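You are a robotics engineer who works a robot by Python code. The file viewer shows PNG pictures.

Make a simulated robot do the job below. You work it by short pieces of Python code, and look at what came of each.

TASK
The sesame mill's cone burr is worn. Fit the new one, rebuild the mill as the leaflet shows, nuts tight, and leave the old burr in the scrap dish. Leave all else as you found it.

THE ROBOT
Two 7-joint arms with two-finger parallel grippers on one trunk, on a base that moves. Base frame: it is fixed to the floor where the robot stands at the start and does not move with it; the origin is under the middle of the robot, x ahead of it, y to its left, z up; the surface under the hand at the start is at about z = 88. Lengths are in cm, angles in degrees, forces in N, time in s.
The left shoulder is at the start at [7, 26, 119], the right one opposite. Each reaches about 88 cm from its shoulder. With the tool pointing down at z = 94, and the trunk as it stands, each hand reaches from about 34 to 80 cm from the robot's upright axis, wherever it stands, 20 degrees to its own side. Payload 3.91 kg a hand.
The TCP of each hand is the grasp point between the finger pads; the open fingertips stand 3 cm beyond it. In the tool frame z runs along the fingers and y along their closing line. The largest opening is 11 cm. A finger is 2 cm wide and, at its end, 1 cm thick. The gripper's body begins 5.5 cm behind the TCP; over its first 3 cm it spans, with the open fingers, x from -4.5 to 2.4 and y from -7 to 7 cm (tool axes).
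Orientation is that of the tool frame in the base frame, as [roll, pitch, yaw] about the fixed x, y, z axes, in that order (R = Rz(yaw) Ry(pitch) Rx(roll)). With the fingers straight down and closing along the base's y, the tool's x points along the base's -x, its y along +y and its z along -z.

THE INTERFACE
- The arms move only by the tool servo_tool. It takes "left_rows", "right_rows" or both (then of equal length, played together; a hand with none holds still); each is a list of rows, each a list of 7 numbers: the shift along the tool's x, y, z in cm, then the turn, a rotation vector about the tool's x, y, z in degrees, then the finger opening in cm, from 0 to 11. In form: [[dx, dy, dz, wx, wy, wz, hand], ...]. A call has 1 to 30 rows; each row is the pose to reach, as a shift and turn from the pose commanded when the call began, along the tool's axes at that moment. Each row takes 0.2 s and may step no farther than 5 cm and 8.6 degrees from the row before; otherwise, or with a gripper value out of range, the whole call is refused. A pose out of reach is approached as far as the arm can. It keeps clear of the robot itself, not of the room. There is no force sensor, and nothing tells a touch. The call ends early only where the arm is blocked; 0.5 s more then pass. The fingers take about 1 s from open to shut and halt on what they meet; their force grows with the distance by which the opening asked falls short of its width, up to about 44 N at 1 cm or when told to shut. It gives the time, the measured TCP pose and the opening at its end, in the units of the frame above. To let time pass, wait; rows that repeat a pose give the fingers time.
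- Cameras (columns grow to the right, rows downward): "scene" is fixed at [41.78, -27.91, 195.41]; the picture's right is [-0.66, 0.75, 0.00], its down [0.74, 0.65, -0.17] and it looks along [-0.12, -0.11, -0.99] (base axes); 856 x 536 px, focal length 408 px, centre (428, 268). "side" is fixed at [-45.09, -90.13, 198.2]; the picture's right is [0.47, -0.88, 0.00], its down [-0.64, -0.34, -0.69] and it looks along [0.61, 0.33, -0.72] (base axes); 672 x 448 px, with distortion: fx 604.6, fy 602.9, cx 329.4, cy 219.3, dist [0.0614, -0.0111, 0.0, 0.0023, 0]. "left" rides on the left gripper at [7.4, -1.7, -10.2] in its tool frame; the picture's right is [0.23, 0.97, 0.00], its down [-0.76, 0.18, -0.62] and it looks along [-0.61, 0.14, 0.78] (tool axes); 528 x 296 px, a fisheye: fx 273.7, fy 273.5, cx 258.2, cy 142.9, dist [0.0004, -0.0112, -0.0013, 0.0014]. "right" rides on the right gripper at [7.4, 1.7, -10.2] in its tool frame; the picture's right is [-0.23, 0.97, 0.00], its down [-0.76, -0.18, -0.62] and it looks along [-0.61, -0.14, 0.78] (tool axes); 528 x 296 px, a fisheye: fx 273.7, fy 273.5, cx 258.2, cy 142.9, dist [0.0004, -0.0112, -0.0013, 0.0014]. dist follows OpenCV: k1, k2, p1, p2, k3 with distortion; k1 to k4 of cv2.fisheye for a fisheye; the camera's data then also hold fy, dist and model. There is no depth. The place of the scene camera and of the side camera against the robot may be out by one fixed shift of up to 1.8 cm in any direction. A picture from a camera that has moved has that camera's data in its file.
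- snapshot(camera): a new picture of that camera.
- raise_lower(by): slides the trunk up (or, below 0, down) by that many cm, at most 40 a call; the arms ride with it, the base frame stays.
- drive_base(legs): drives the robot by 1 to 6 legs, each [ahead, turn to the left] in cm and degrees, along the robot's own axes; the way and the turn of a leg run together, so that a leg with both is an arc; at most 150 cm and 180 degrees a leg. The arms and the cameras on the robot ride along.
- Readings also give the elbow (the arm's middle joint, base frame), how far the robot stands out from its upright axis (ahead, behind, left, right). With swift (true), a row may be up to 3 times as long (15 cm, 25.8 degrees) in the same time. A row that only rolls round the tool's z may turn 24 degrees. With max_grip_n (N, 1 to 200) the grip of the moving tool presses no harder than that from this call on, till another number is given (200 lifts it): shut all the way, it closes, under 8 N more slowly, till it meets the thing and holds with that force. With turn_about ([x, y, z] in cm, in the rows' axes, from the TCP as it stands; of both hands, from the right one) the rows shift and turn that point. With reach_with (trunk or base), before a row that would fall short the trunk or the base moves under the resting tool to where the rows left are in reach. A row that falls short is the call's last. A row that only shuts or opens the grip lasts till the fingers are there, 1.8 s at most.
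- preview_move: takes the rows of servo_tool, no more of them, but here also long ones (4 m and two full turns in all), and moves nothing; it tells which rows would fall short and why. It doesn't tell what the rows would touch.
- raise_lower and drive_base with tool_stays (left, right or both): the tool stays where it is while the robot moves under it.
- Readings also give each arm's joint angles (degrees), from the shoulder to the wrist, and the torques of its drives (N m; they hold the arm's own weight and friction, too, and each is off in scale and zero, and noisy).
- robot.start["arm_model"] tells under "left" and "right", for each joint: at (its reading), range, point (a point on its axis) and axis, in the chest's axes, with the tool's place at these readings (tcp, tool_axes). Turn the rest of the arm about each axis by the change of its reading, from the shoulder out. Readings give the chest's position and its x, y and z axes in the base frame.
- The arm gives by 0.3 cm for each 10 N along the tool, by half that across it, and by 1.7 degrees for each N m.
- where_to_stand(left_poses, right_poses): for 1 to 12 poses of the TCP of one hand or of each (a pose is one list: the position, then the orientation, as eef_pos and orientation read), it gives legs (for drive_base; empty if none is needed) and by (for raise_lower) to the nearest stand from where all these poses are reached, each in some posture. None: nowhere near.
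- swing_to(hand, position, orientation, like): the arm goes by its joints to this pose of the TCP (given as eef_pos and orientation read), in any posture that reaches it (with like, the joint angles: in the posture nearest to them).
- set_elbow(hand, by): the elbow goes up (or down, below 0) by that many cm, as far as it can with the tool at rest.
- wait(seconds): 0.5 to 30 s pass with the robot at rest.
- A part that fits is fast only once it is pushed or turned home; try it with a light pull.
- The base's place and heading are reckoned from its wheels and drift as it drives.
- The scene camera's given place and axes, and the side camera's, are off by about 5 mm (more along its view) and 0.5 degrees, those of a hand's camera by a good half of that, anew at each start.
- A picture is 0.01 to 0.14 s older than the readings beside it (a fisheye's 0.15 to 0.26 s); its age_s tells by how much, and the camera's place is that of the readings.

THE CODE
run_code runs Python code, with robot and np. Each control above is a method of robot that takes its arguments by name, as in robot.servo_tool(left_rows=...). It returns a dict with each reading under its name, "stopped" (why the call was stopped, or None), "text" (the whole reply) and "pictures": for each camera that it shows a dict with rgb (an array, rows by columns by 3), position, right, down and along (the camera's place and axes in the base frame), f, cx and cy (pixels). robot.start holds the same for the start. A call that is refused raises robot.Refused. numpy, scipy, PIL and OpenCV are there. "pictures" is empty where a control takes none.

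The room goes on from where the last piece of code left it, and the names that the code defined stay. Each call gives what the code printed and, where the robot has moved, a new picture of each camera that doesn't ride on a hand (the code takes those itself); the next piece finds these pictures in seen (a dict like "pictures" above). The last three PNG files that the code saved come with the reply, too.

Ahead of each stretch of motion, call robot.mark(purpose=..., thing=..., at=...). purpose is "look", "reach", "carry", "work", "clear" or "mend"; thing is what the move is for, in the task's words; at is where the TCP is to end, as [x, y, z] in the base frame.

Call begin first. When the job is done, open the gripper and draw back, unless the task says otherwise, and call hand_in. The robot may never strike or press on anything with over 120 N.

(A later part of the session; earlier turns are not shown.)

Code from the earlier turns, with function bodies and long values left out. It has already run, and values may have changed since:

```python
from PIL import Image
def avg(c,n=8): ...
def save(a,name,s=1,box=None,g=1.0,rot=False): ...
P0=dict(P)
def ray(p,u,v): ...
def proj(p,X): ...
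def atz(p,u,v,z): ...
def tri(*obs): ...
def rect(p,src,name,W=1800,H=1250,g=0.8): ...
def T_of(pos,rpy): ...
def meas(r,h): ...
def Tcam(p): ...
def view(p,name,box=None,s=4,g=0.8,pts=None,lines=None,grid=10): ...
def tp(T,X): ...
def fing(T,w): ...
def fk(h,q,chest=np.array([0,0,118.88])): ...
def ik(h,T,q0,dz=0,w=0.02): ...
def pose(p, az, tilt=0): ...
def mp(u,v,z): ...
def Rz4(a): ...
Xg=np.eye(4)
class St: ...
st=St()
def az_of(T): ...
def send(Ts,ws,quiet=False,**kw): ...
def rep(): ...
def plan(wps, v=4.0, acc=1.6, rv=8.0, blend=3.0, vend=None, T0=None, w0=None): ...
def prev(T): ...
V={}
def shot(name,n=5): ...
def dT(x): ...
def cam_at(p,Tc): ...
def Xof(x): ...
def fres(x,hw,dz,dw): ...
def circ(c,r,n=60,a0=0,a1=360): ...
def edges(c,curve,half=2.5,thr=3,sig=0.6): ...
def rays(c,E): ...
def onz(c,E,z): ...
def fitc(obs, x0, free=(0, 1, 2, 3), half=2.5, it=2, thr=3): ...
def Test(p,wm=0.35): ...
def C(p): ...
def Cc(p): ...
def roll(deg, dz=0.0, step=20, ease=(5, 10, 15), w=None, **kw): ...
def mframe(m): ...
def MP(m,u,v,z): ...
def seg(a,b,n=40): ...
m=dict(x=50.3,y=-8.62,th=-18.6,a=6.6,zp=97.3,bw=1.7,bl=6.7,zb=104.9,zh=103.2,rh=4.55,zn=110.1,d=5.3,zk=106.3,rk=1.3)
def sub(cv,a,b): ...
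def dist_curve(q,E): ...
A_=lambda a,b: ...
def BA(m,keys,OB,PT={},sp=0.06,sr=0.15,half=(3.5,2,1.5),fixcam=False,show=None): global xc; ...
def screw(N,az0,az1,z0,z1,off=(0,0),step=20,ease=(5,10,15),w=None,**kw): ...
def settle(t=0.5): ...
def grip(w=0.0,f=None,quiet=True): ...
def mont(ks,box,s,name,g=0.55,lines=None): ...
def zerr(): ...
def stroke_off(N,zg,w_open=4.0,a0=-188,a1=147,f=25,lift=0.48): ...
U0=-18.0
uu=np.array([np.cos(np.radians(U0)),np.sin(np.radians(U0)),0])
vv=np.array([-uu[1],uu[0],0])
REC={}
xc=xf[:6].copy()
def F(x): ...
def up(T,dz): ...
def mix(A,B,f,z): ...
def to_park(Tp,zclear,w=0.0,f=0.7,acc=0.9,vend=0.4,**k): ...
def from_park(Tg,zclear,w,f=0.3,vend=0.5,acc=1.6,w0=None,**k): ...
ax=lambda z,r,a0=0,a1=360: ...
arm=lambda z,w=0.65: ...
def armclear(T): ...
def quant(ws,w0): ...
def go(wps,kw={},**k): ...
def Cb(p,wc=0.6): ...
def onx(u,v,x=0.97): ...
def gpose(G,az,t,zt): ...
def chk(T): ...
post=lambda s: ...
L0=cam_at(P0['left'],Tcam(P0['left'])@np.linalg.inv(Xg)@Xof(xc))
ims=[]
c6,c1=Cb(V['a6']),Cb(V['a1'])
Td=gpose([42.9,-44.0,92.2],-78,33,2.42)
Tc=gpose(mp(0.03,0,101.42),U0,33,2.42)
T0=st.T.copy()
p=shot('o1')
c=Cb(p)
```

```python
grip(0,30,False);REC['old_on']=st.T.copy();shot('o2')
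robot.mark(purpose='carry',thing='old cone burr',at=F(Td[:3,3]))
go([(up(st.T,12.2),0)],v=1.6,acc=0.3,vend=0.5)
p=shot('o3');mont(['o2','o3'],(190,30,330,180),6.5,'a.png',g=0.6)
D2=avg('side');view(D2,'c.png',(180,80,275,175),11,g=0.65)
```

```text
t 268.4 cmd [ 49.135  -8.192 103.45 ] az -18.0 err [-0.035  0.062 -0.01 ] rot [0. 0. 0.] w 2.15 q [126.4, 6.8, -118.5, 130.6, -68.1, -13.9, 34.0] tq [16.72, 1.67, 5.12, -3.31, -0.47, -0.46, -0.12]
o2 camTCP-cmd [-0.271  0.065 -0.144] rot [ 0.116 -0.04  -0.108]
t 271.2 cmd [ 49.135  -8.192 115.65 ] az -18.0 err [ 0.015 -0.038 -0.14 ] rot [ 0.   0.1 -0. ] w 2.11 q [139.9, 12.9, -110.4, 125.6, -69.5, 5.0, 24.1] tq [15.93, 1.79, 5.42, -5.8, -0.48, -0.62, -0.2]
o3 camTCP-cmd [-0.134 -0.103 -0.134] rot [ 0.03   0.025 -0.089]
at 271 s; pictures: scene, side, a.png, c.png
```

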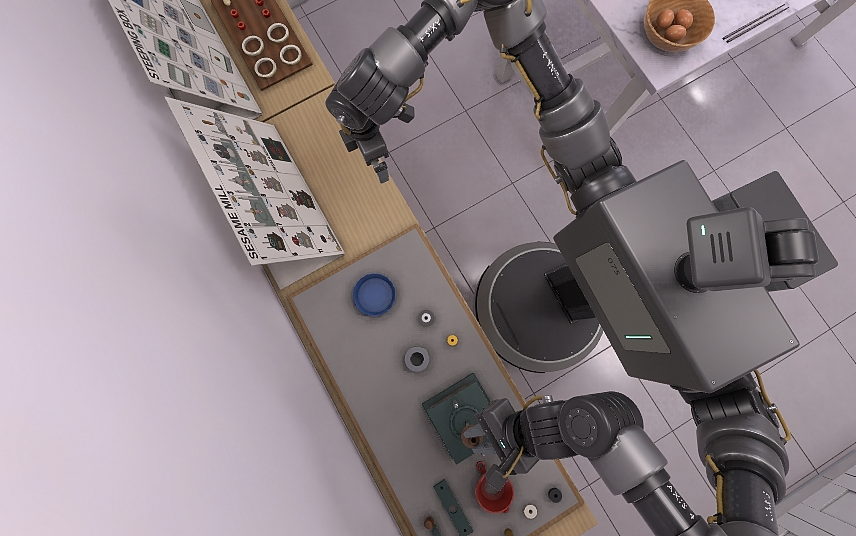

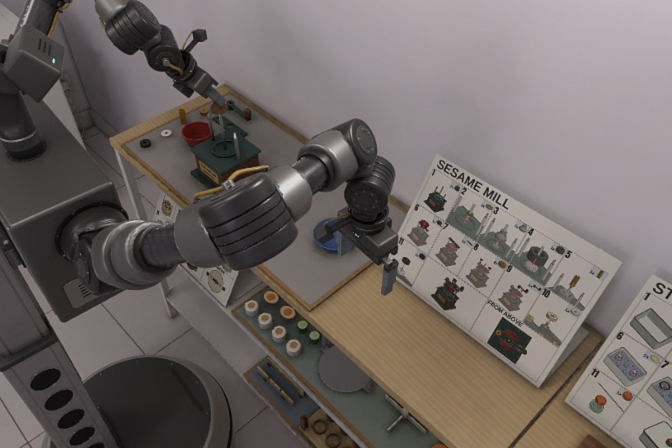

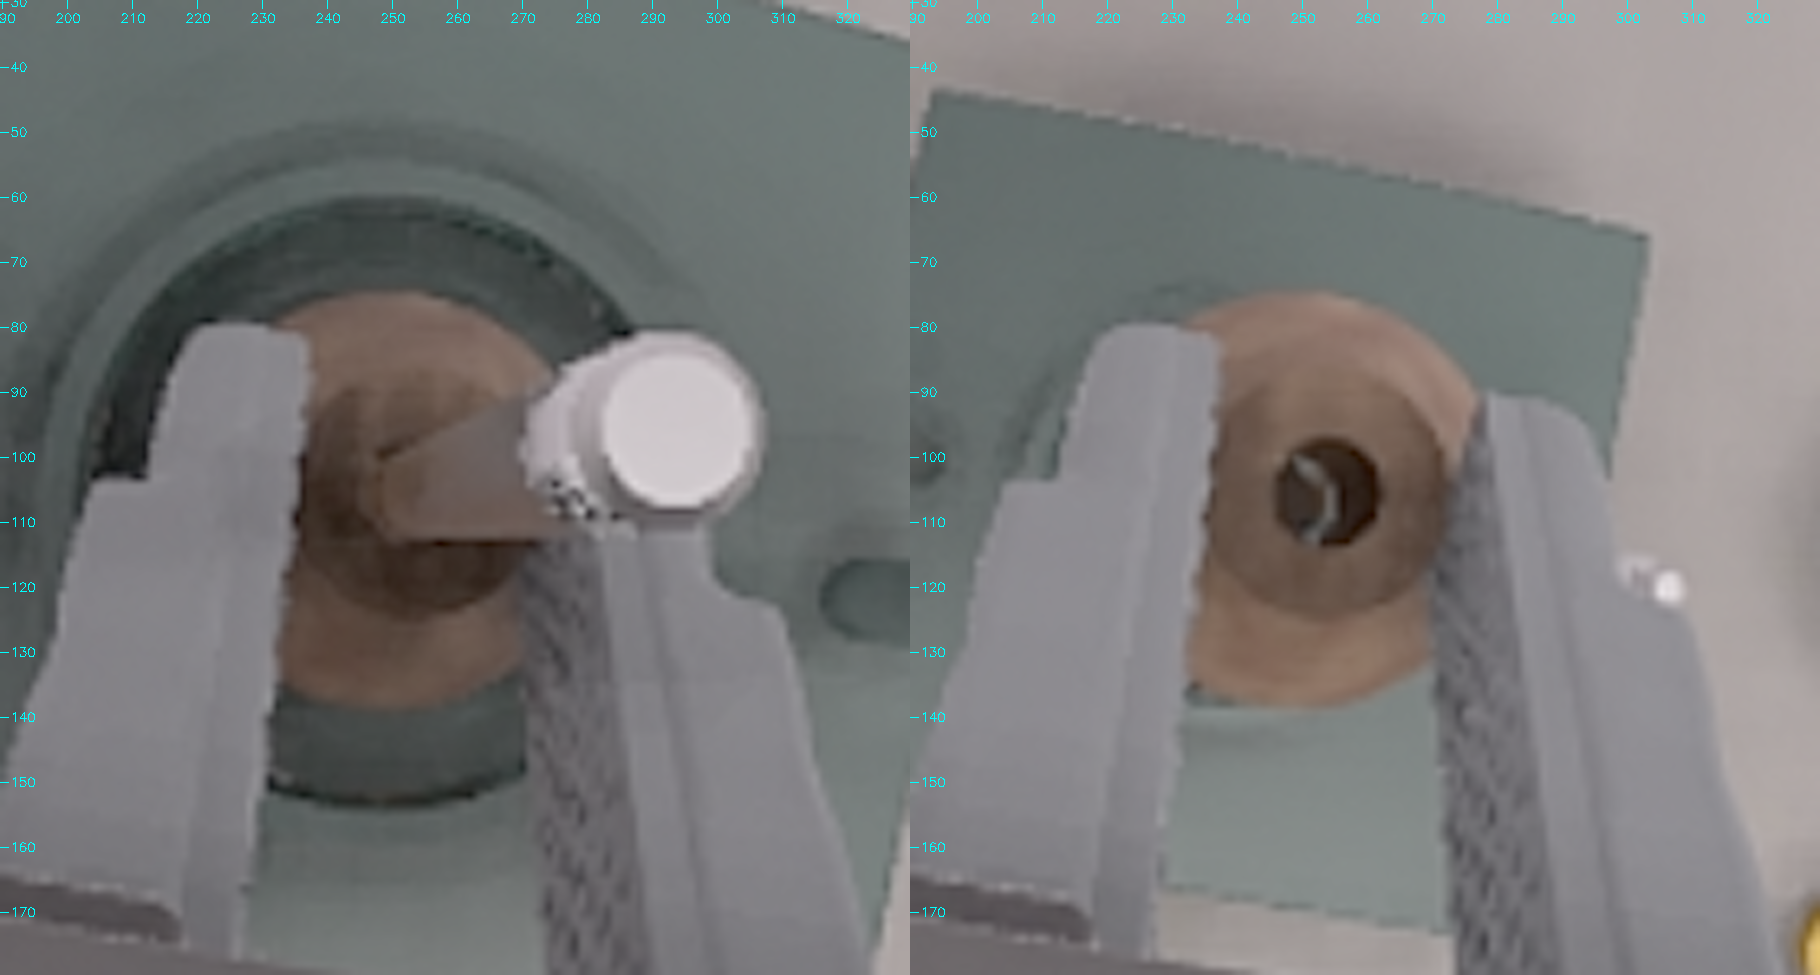

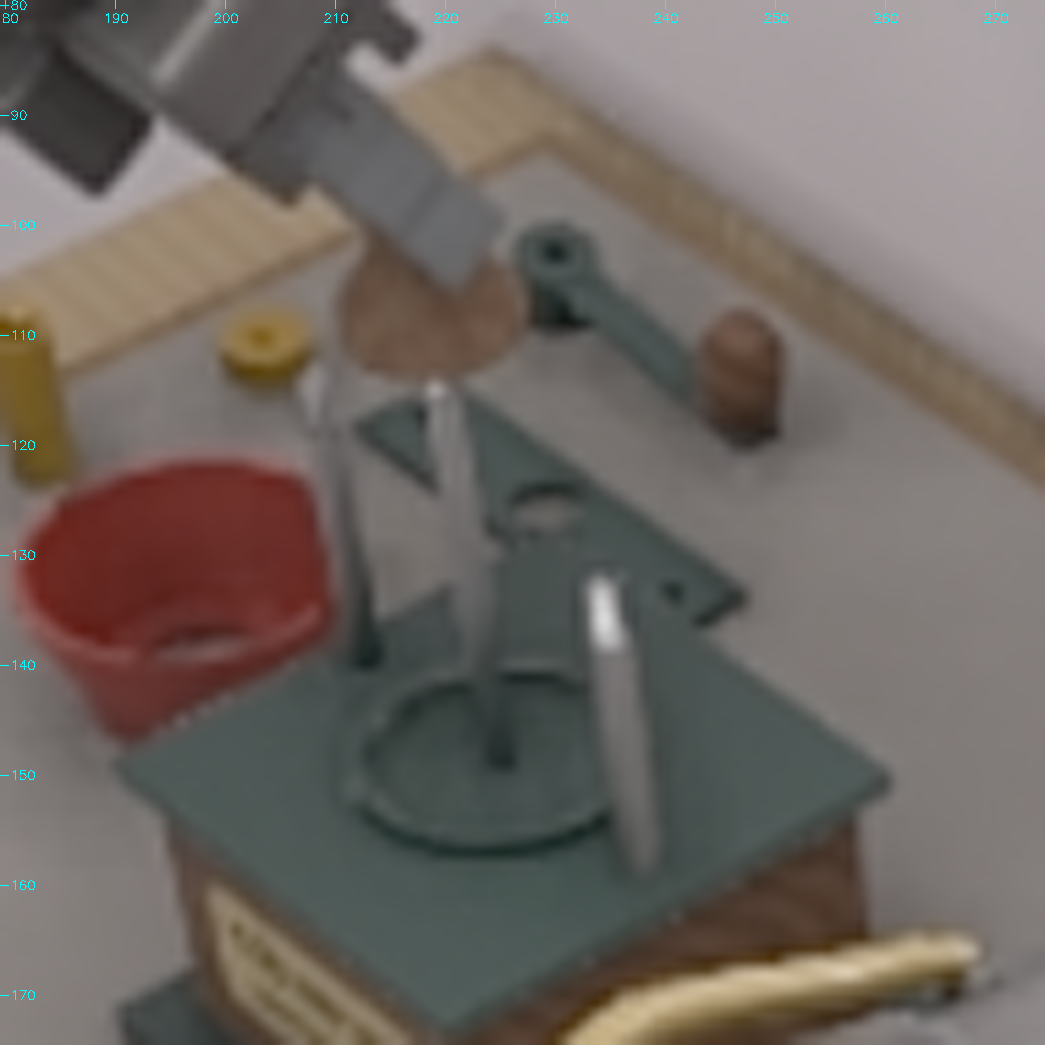

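```python
p=avg('left',20);view(p,'a.png',(238,90,270,122),30,g=0.45,grid=5)
R1=avg('right',3);view(R1,'b.png',s=2,grid=20)
D2=avg('side',20);view(D2,'c.png',(200,95,240,160),18,g=0.6)
```

```text
at 271 s; pictures: a.png, b.png, c.png
```

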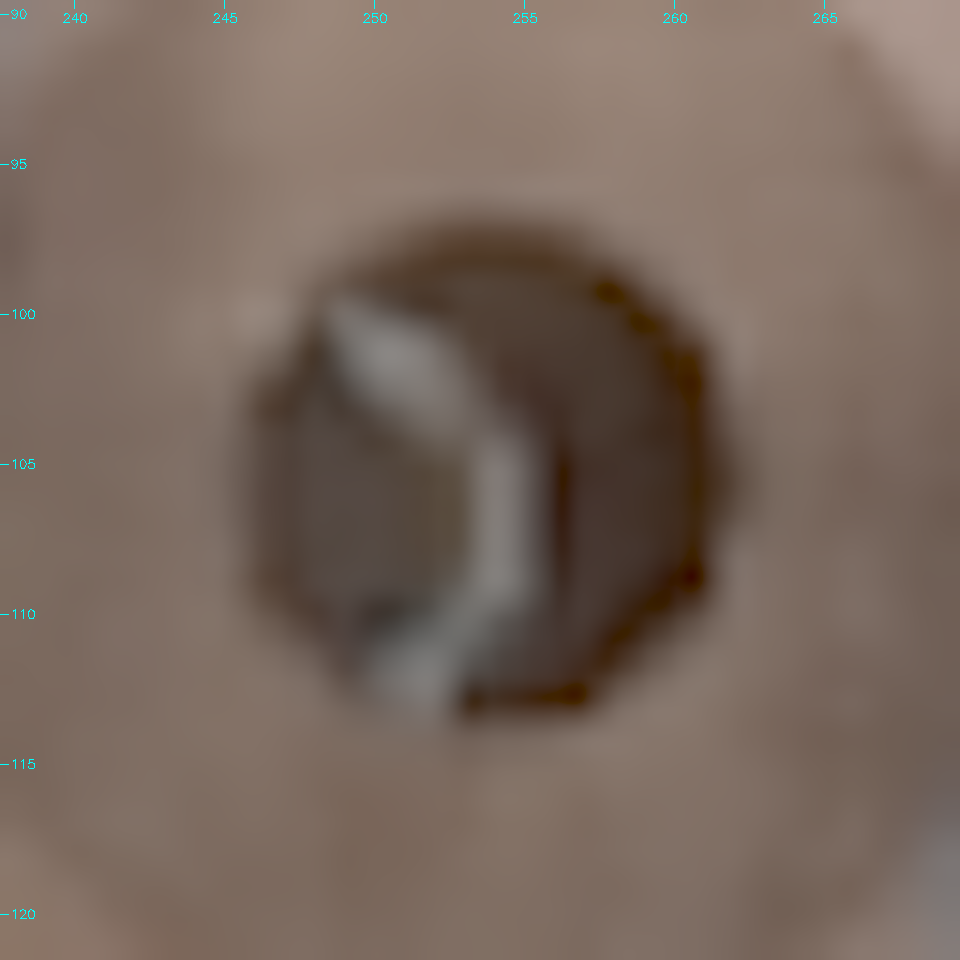

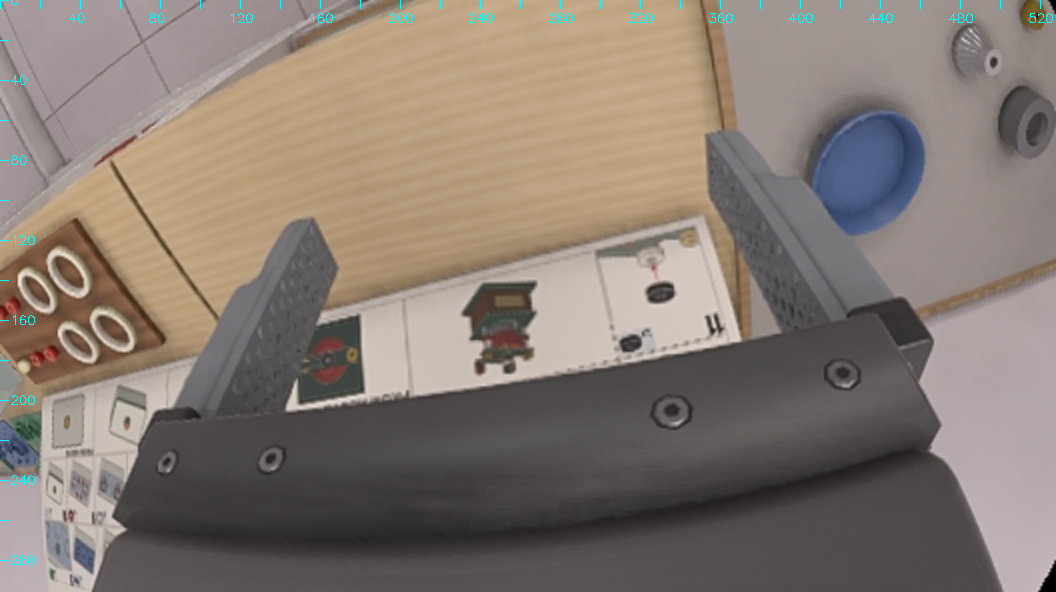

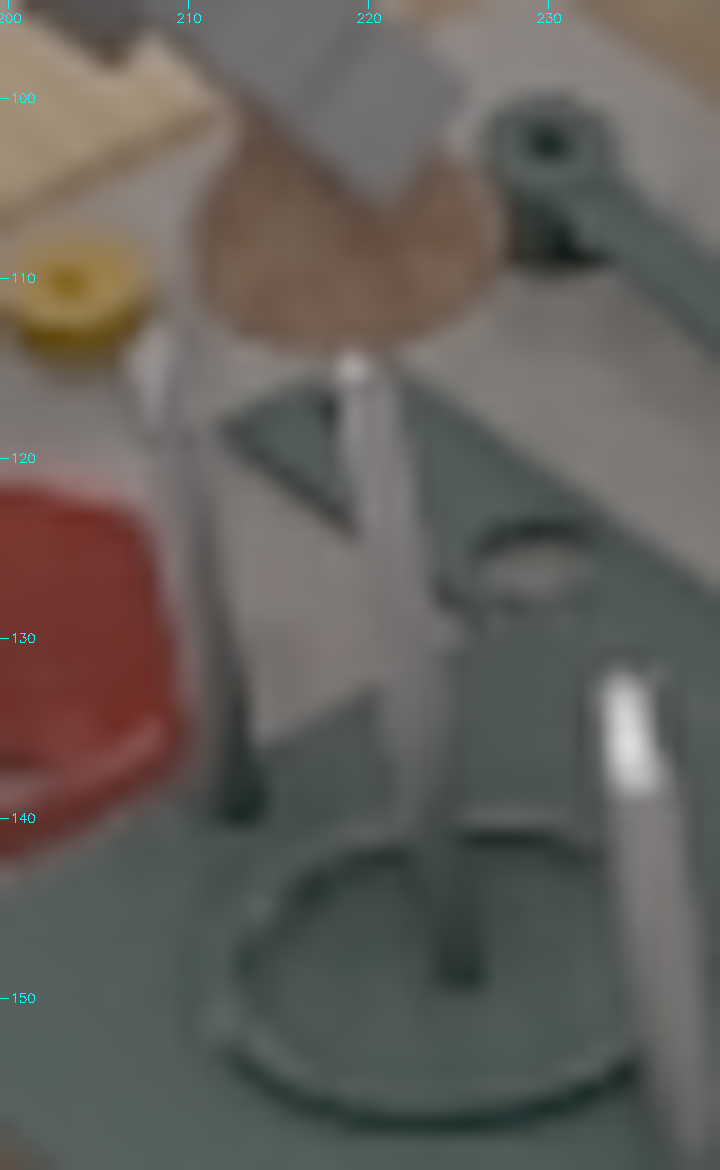

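```python
Dc=dict(D2);Dt=dict(P0['side'])
# local correction of the side camera from the known top nut (first picture)
x=fitc([(Dt,[(-60,130)])],[50.6,-8.45,109.45,1.5],free=(0,1),half=2);print(x)
sh=np.array([m['x'],m['y'],110.05])-x[0][:3];print(sh)
Dc['position']=D2['position']+sh;Dt['position']=Dt['position']+sh
ims=[view(Dt,None,(200,95,240,130),18,g=0.6,lines=[ax(110.05,1.5),ax(108.0,1.5,150,290)])]
for zb in (110.3,110.6): ims.append(view(Dc,None,(200,95,240,130),18,g=0.6,lines=[ax(zb,2.1)]))
Image.fromarray(np.hstack(ims)).save('a.png')
print(fitc([(Dc,[(130,310)])],[m['x'],m['y'],110.4,2.1],free=(2,3),half=2))
print(fitc([(Dt,[(170,270)])],[m['x'],m['y'],108.0,1.5],free=(2,),half=2))
c=Cb(V['o3']);print(fitc([(c,[(-50,20),(160,195)])],[m['x'],m['y'],110.6,2.1],free=(0,1,3),half=2.5))
c=Cb(V['o1']);print(fitc([(c,[(-40,40),(140,230)])],[m['x'],m['y'],98.5,2.1],free=(0,1,3),half=3))
```

```text
(array([ 50.753,  -8.334, 109.45 ,   1.5  ]), 47, 0.02)
[-0.488 -0.353  0.6  ]
(array([ 50.266,  -8.687, 110.157,   2.061]), 40, 0.057)
(array([ 50.266,  -8.687, 107.911,   1.5  ]), 25, 0.027)
(array([ 50.358,  -8.704, 110.6  ,   2.126]), 25, 0.007)
(array([50.338, -8.673, 98.5  ,  2.083]), 42, 0.008)
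at 271 s; pictures: none, as the robot has not moved
```

```python
robot.mark(purpose='work',thing='brass washer clinging to the old cone burr: wipe it off onto the shaft',at=F(st.T[:3,3]+[0,0,-0.56]-0.3*vv))
Tw=up(REC['old_on'],11.64)
def sh_(T,du=0,dv=0,dz=0):
    A=T.copy();A[:3,3]+=du*uu+dv*vv+[0,0,dz];return A
send([up(Tw,0.35),up(Tw,0.15),Tw,Tw,sh_(Tw,dv=-0.08),sh_(Tw,dv=-0.16),sh_(Tw,dv=-0.24)],[0]*7)
settle();rep();print(zerr())
p=shot('o4');mont(['o3','o4'],(190,30,330,180),6.5,'a.png',g=0.6)
D3=avg('side',10);Image.fromarray(np.hstack([view(D2,None,(190,90,265,175),10,g=0.6),view(D3,None,(190,90,265,175),10,g=0.6)])).save('b.png')
```

```text
t 273.2 cmd [ 49.061  -8.42  115.09 ] az -18.0 err [ 0.049  0.05  -0.12 ] rot [ 0.346 -0.1    0.084] w 2.11 q [139.3, 12.3, -110.6, 125.5, -69.7, 4.6, 24.6] tq [16.11, 0.95, 6.88, -6.23, 0.33, -1.24, -0.05]
t 273.7 cmd [ 49.061  -8.42  115.09 ] az -18.0 err [ 0.039  0.04  -0.12 ] rot [0.337 0.001 0.252] w 2.11 q [139.3, 12.1, -110.6, 125.5, -69.8, 4.6, 24.7] tq [15.64, 1.49, 6.9, -6.24, 0.5, -1.29, -0.09]
-0.07834864631311689
o4 camTCP-cmd [-0.181  0.119 -0.137] rot [ 0.532 -0.012 -0.029]
at 274 s; pictures: scene, side, a.png, b.png
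```

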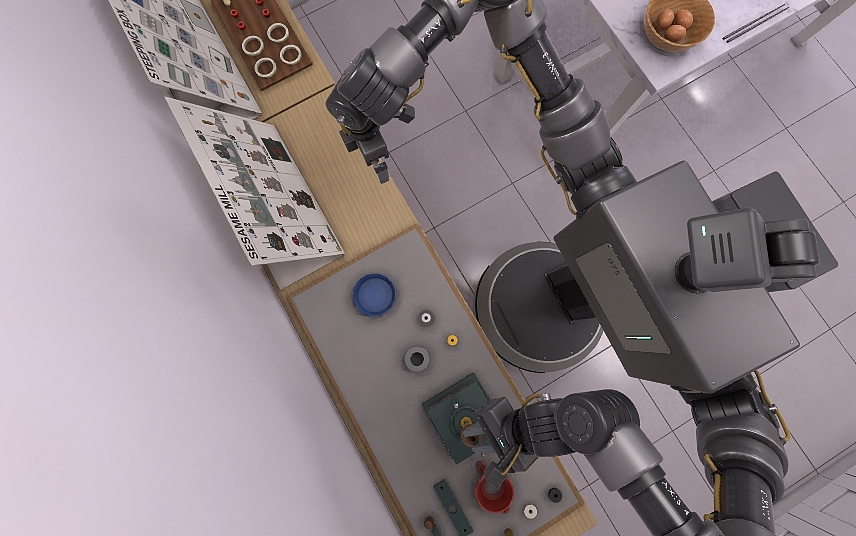

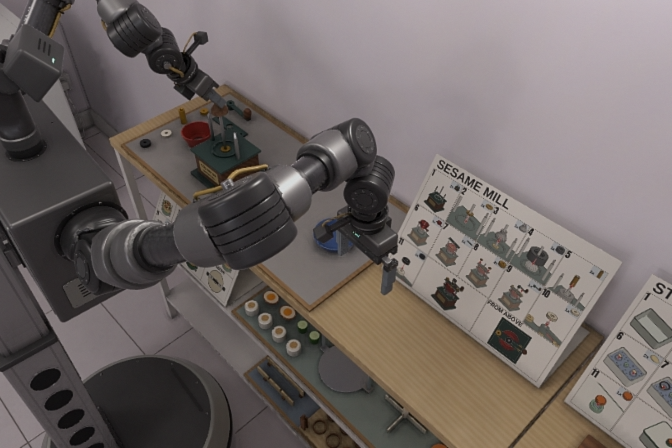

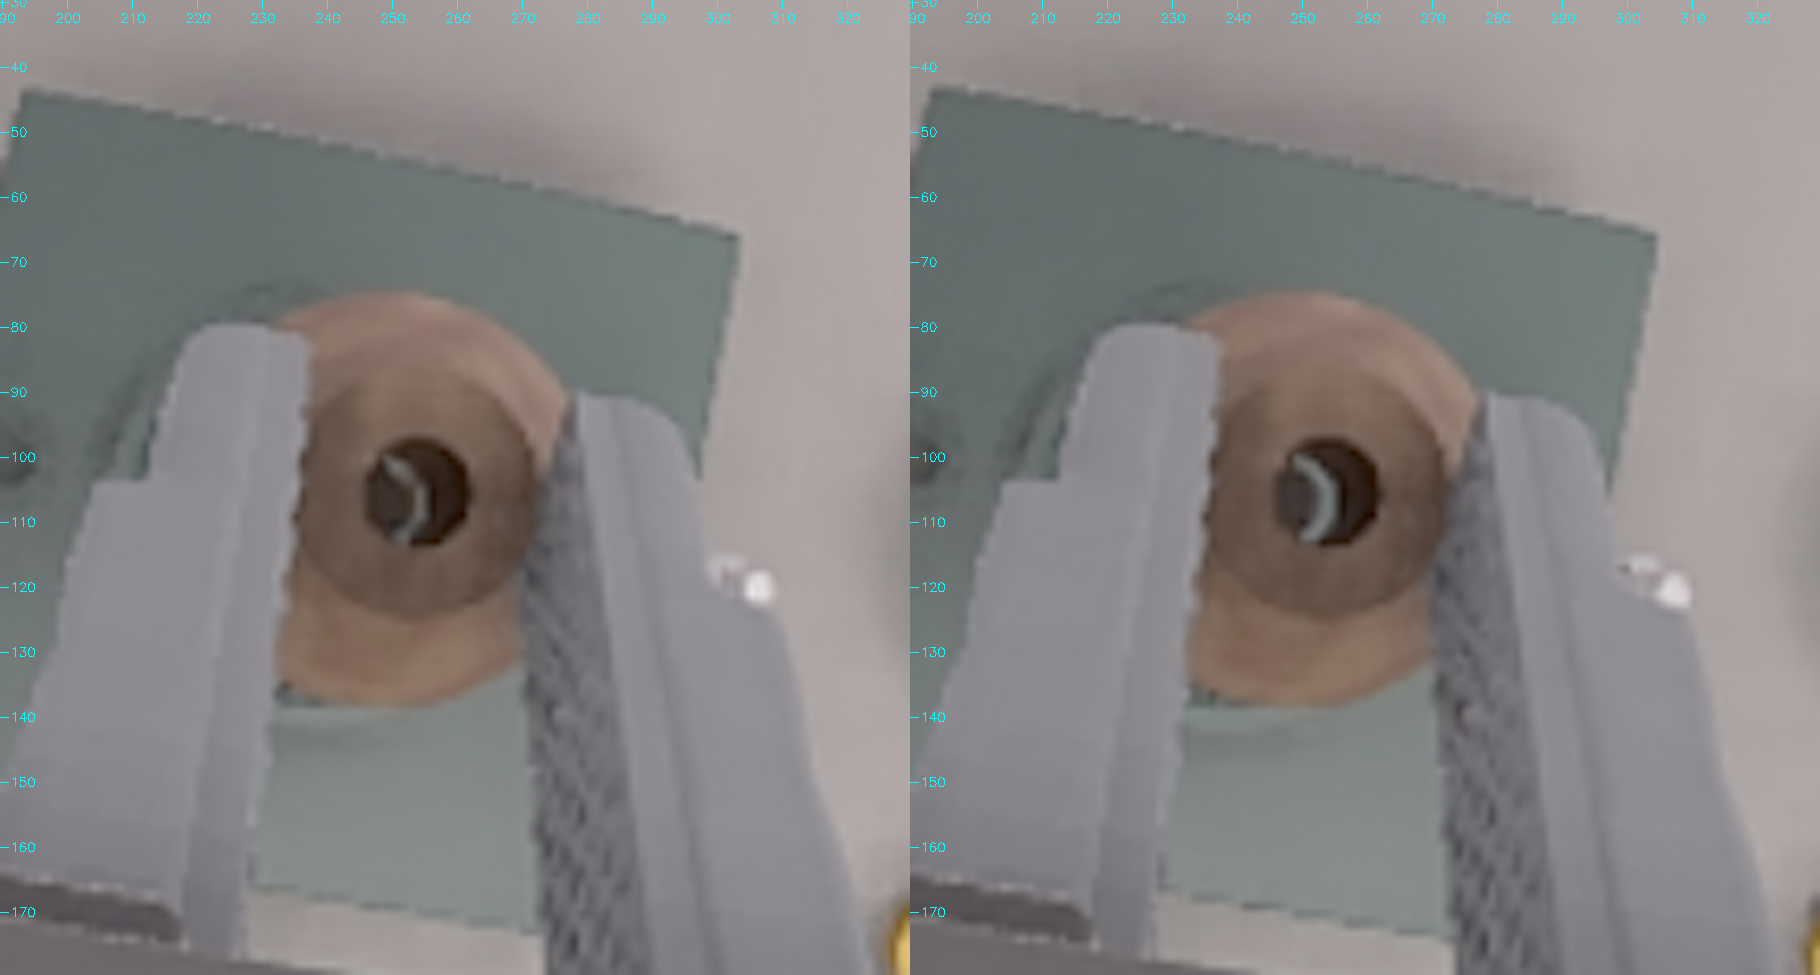

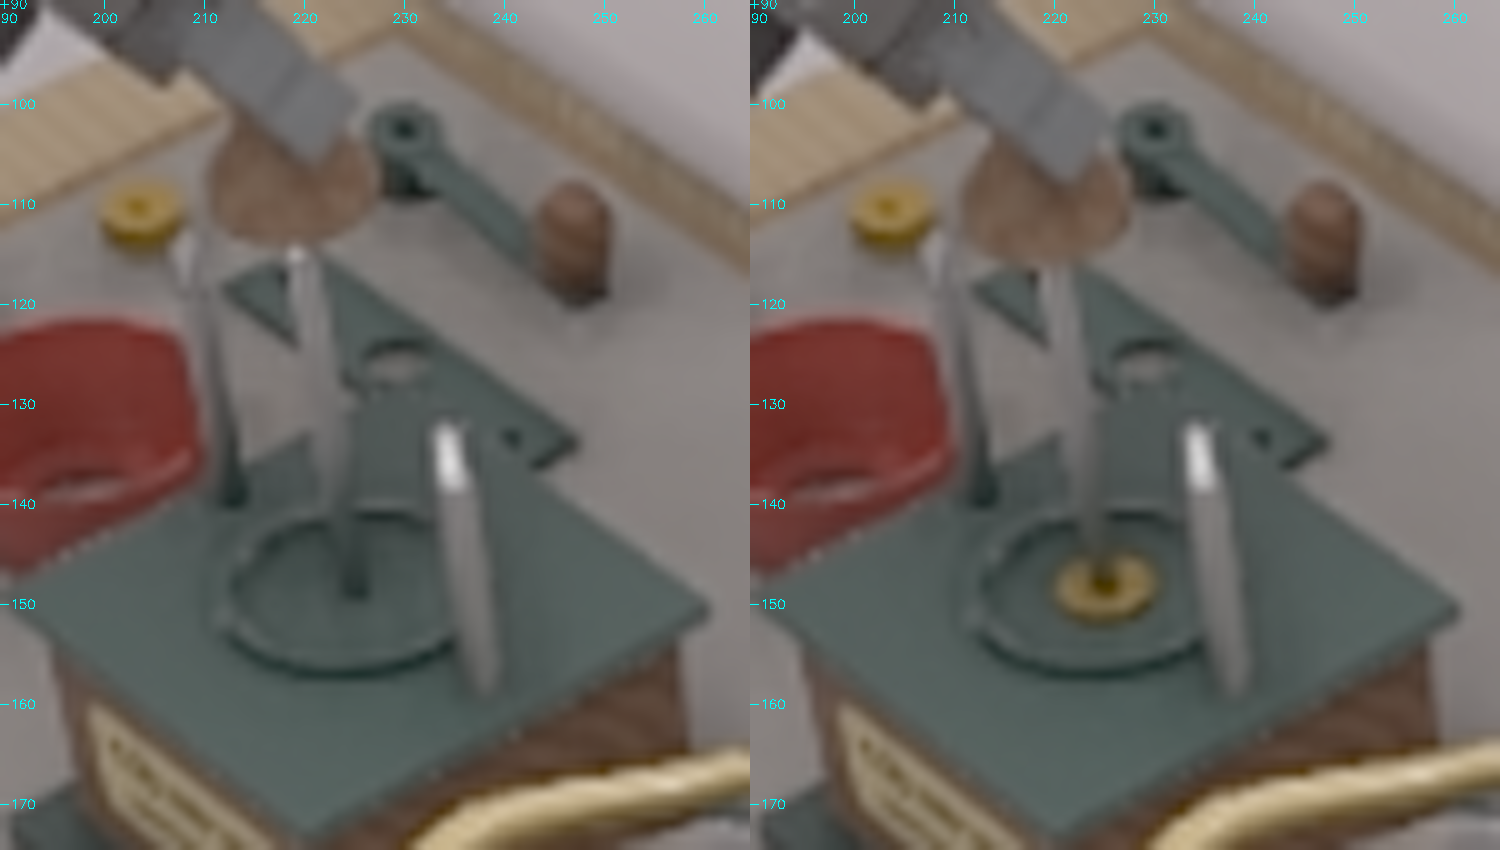

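```python
Td=gpose([42.9,-44.0,92.25],-78,33,2.42)
robot.mark(purpose='carry',thing='old cone burr to the scrap dish',at=F(Td[:3,3]))
send([up(Tw,0.15)],[0],quiet=True) if False else None
Ts,ws=plan([(up(Tw,4),0),(gpose([45.5,-24,114],-48,33,2.42),0),(up(Td,8),0),(Td,0)],blend=2,acc=0.8,vend=0.3,T0=up(Tw,0.2))
send([up(Tw,0.2)]+Ts,[0]+ws)
print(zerr());p=shot('o5');view(p,'a.png',(120,0,400,200),5,g=0.7)
S2=avg('scene');view(S2,'b.png',(415,365,515,470),10,g=0.65)
```

```text
t 278.6 cmd [ 42.626 -42.711  94.28 ] az -78.0 err [ 0.054 -0.059  0.16 ] rot [0.191 0.1   0.167] w 2.11 q [101.4, -20.8, -115.8, 66.9, -39.4, 0.6, -50.4] tq [17.53, 1.76, 5.04, -2.42, 0.35, 0.16, -0.23]
0.2394823020321013
o5 camTCP-cmd [-0.154 -0.059  0.219] rot [ 0.313  0.121 -0.086]
at 279 s; pictures: scene, side, a.png, b.png
```

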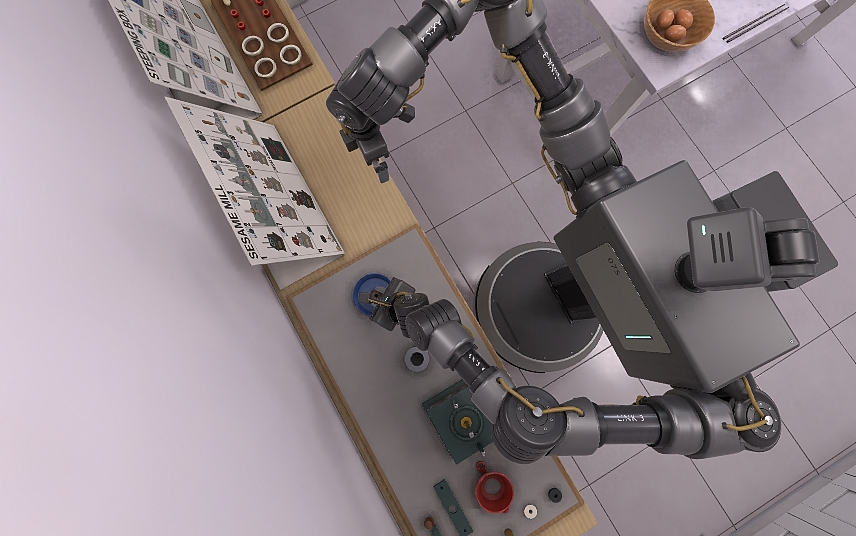

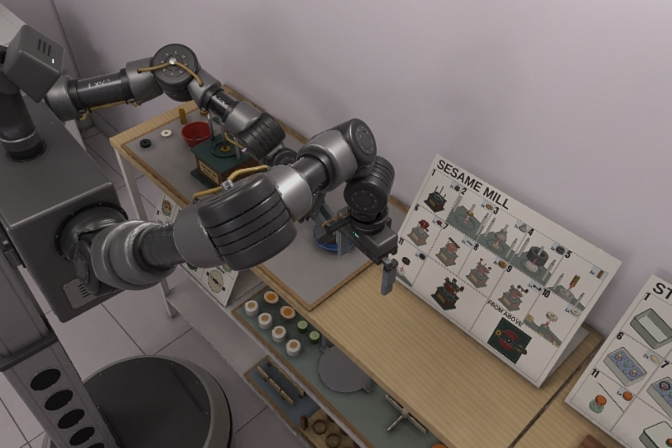

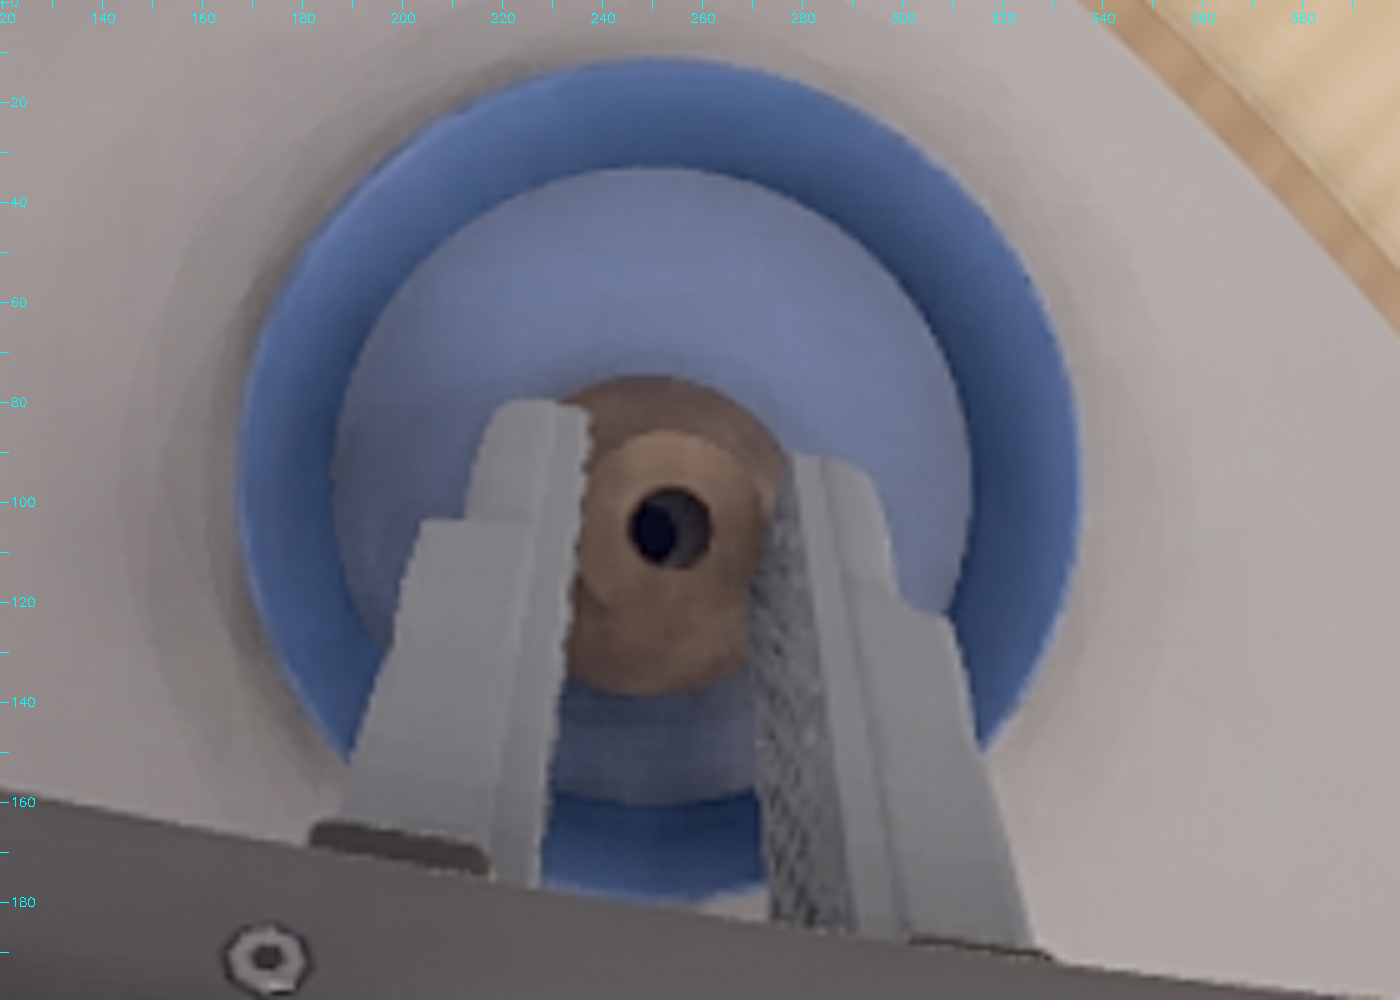

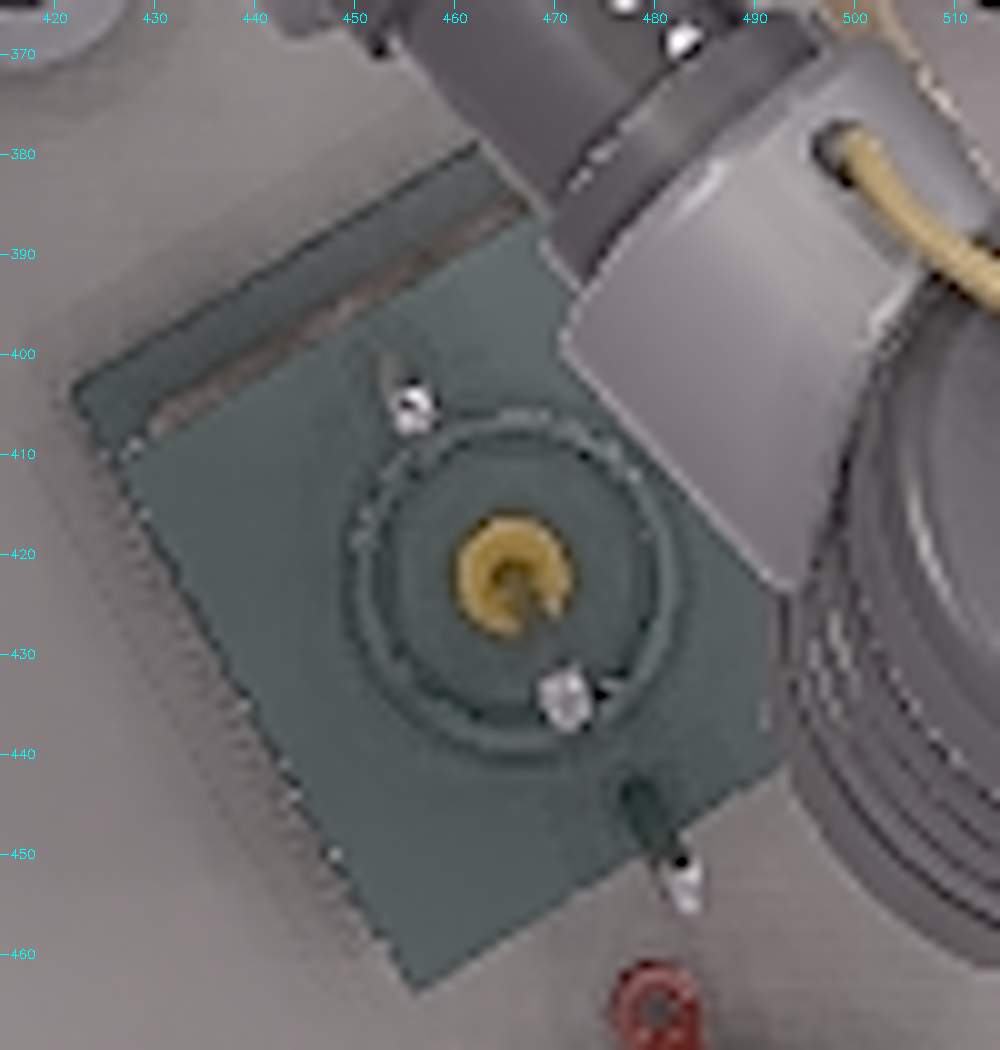

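```python
robot.mark(purpose='clear',thing='old cone burr',at=F(up(st.T,5)[:3,3]))
send([up(st.T,0.2)],[0],quiet=True);grip(3.8)
NB=np.array([38.7,-31.1,92.03])
Tn=gpose(NB,-50,33,2.42)
robot.mark(purpose='reach',thing='new cone burr',at=F(Tn[:3,3]))
go([(up(st.T,5),3.8),(up(Tn,5.5),3.8),(up(Tn,2.5),3.8)],blend=1.5,vend=0.3)
settle()
p=shot('e1');c=Cb(p)
x=fitc([(c,[(0,356)])],list(NB)+[1.1],free=(0,1,3),half=5,it=3);print(x)
view(c,'a.png',(200,55,310,160),9,g=0.8,lines=[circ(x[0][:3],x[0][3]),circ([x[0][0],x[0][1],88.8],2.15)])
```

```text
t 283.4 cmd [ 37.853 -30.09   96.56 ] az -50.0 err [-0.043 -0.11  -0.24 ] rot [ 0.2  0.1 -0. ] w 3.84 q [109.1, -15.9, -108.7, 103.1, -63.5, -20.4, 1.6] tq [17.33, 3.91, 7.01, -3.0, 0.12, -0.64, -0.15]
e1 camTCP-cmd [-0.219 -0.016 -0.186] rot [ 0.114  0.034 -0.081]
(array([ 38.7  , -31.253,  92.03 ,   1.092]), 89, 0.006)
at 284 s; pictures: scene, side, a.png
```

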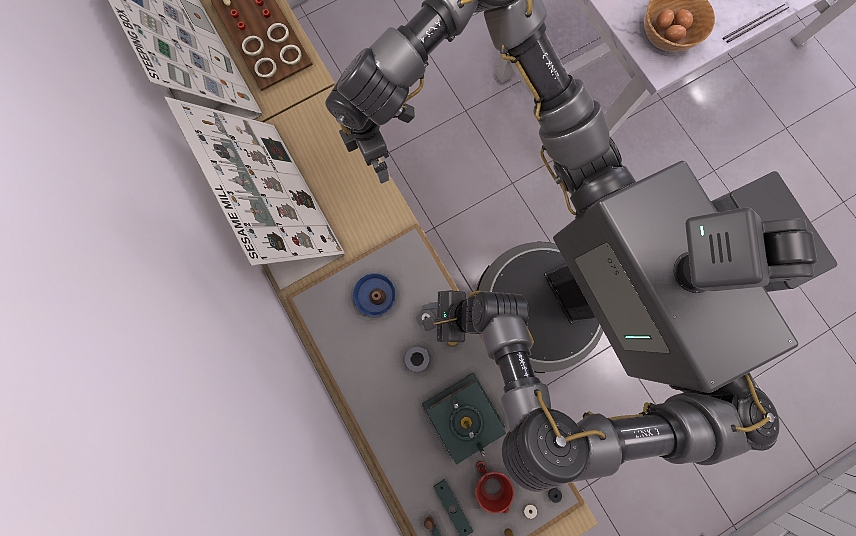

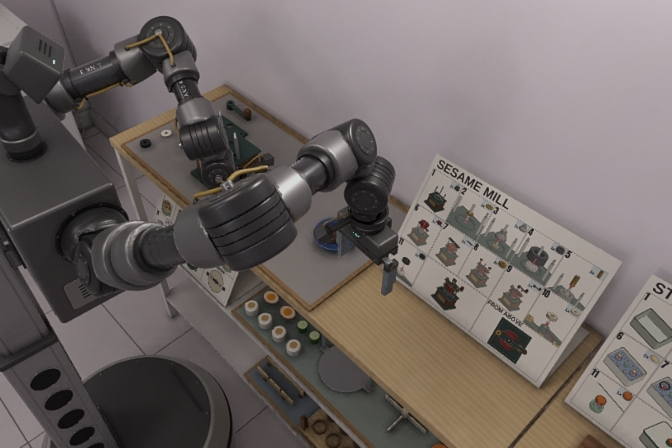

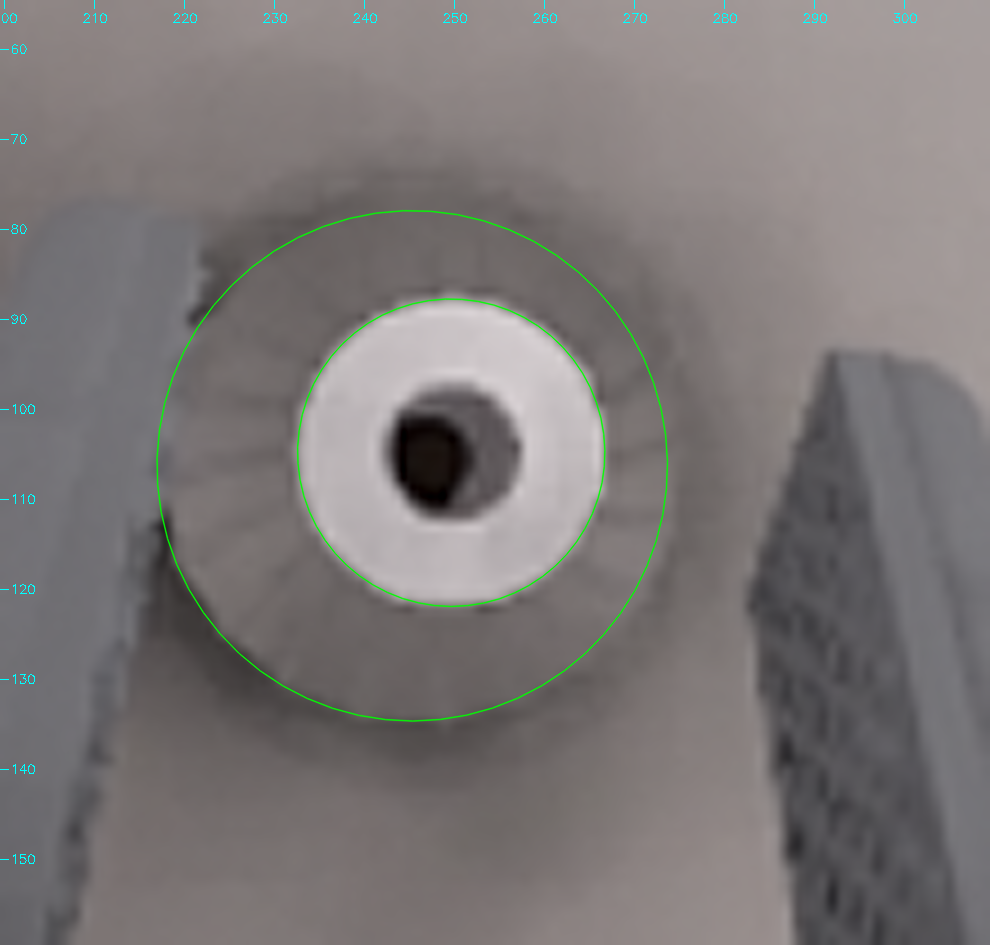

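```python
import inspect
np.set_printoptions(precision=2,suppress=True)
for k,T in REC.items(): print(k, T[:3,3], T[:3,2])
print(st.T[:3,3], st.w)
print(list(V.keys()))
```

```text
top_on [ 50.35  -8.62 113.04] [ 0.  0. -1.]
top_park [49.48 19.52 91.95] [ 0.  0. -1.]
wash_on [ 50.36  -8.59 111.2 ] [ 0.  0. -1.]
wash_park [56.17 17.39 91.92] [ 0.  0. -1.]
crank_on [ 50.36  -8.59 109.55] [ 0.  0. -1.]
crank_park [75.85  8.36 92.4 ] [ 0.05  0.15 -0.99]
nL_on [ 52.03  -3.51 109.45] [ 0.  0. -1.]
nL_park [69.8  14.01 92.08] [ 0.  0. -1.]
nR_on [ 48.68 -13.69 109.45] [ 0.  0. -1.]
nR_park [ 38.45 -22.59  92.05] [ 0.  0. -1.]
bridge_on [ 50.3   -8.57 107.78] [ 0.  0. -1.]
bridge_park [67.98  3.56 91.82] [ 0.  0. -1.]
hop_on [ 50.33  -8.58 106.1 ] [ 0.  0. -1.]
hop_park [58.62  7.13 94.25] [ 0.  0. -1.]
sleeve_on [ 50.33  -8.58 107.05] [ 0.  0. -1.]
sleeve_park [63.29 16.65 94.45] [ 0.  0. -1.]
ring_on [ 49.19  -8.21 101.58] [ 0.55 -0.18 -0.82]
ring_park [ 46.61 -25.77  92.52] [ 0.55 -0.18 -0.82]
old_on [ 49.14  -8.19 103.45] [ 0.52 -0.17 -0.84]
[ 37.85 -30.09  96.56] 3.8
['L1', 'a1', 'a2', 'a2b', 'a3', 'a4', 'a5', 'a6', 'a7', 'a8', 'a9', 'b0', 'b1', 'c1', 'c2', 'c3', 'w1', 'w2', 'w3', 'k1', 'k2', 'k3', 'k4', 'n1', 'n2', 'n3', 'nl0', 'nl1', 'nl2', 'nl3', 'n4', 'r1', 'r2', 'r3', 'nr0', 'nr1', 'nr2', 'nr3', 'r4', 'g1', 'g2', 'g3', 'g4', 'h1', 'h2', 'h3', 'h4', 'h5', 's1', 's2', 's3', 's4', 's5', 'i1', 'i2', 'i3', 'i4', 'o1', 'o2', 'o3', 'o4', 'o5', 'e1']
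at 284 s; pictures: none, as the robot has not moved
```

```python
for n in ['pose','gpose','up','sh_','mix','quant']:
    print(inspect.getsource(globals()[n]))
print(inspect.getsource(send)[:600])
for k in ['o1','o2','o3','o4','o5','e1']: print(k,V[k]['Tcmd'][:3,3],V[k]['w'])
mont(['o2','o3','e1'],(190,40,320,190),4,'a.png')
view(V['e1'],'b.png',None,2,g=0.7,grid=20);
view(avg('scene',3),'c.png',(300,250,620,536),3,g=0.8,grid=20);
```

```text
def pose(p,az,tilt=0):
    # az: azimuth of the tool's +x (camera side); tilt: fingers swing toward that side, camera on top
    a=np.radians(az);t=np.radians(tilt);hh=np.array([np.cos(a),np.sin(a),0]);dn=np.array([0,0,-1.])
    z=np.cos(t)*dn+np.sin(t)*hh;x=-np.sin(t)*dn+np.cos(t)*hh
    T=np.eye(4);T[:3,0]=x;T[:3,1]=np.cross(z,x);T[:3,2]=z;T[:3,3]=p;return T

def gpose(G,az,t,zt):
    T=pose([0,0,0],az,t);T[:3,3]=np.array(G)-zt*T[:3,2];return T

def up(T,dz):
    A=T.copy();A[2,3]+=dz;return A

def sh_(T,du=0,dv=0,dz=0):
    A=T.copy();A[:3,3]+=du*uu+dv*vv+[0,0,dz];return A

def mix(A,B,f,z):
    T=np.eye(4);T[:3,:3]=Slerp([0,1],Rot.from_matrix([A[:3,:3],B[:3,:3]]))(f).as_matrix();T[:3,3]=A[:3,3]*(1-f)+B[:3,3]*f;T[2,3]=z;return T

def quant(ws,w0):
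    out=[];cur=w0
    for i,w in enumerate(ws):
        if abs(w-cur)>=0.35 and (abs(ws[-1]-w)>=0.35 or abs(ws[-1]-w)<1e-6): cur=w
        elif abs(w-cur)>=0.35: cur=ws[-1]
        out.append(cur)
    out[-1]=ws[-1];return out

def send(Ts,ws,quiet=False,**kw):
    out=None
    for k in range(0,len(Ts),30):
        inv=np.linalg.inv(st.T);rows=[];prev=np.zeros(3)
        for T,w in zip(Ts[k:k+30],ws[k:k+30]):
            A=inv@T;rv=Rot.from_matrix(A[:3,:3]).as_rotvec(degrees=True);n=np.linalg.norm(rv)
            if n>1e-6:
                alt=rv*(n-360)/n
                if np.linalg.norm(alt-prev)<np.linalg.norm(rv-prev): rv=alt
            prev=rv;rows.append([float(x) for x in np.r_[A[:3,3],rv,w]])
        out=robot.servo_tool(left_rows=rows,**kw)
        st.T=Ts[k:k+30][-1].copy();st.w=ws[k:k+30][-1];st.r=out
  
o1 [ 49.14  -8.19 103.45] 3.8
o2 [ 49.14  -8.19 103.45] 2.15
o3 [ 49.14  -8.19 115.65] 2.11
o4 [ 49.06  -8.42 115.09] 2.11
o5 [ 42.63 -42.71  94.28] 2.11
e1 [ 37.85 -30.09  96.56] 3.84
at 284 s; pictures: a.png, b.png, c.png
```

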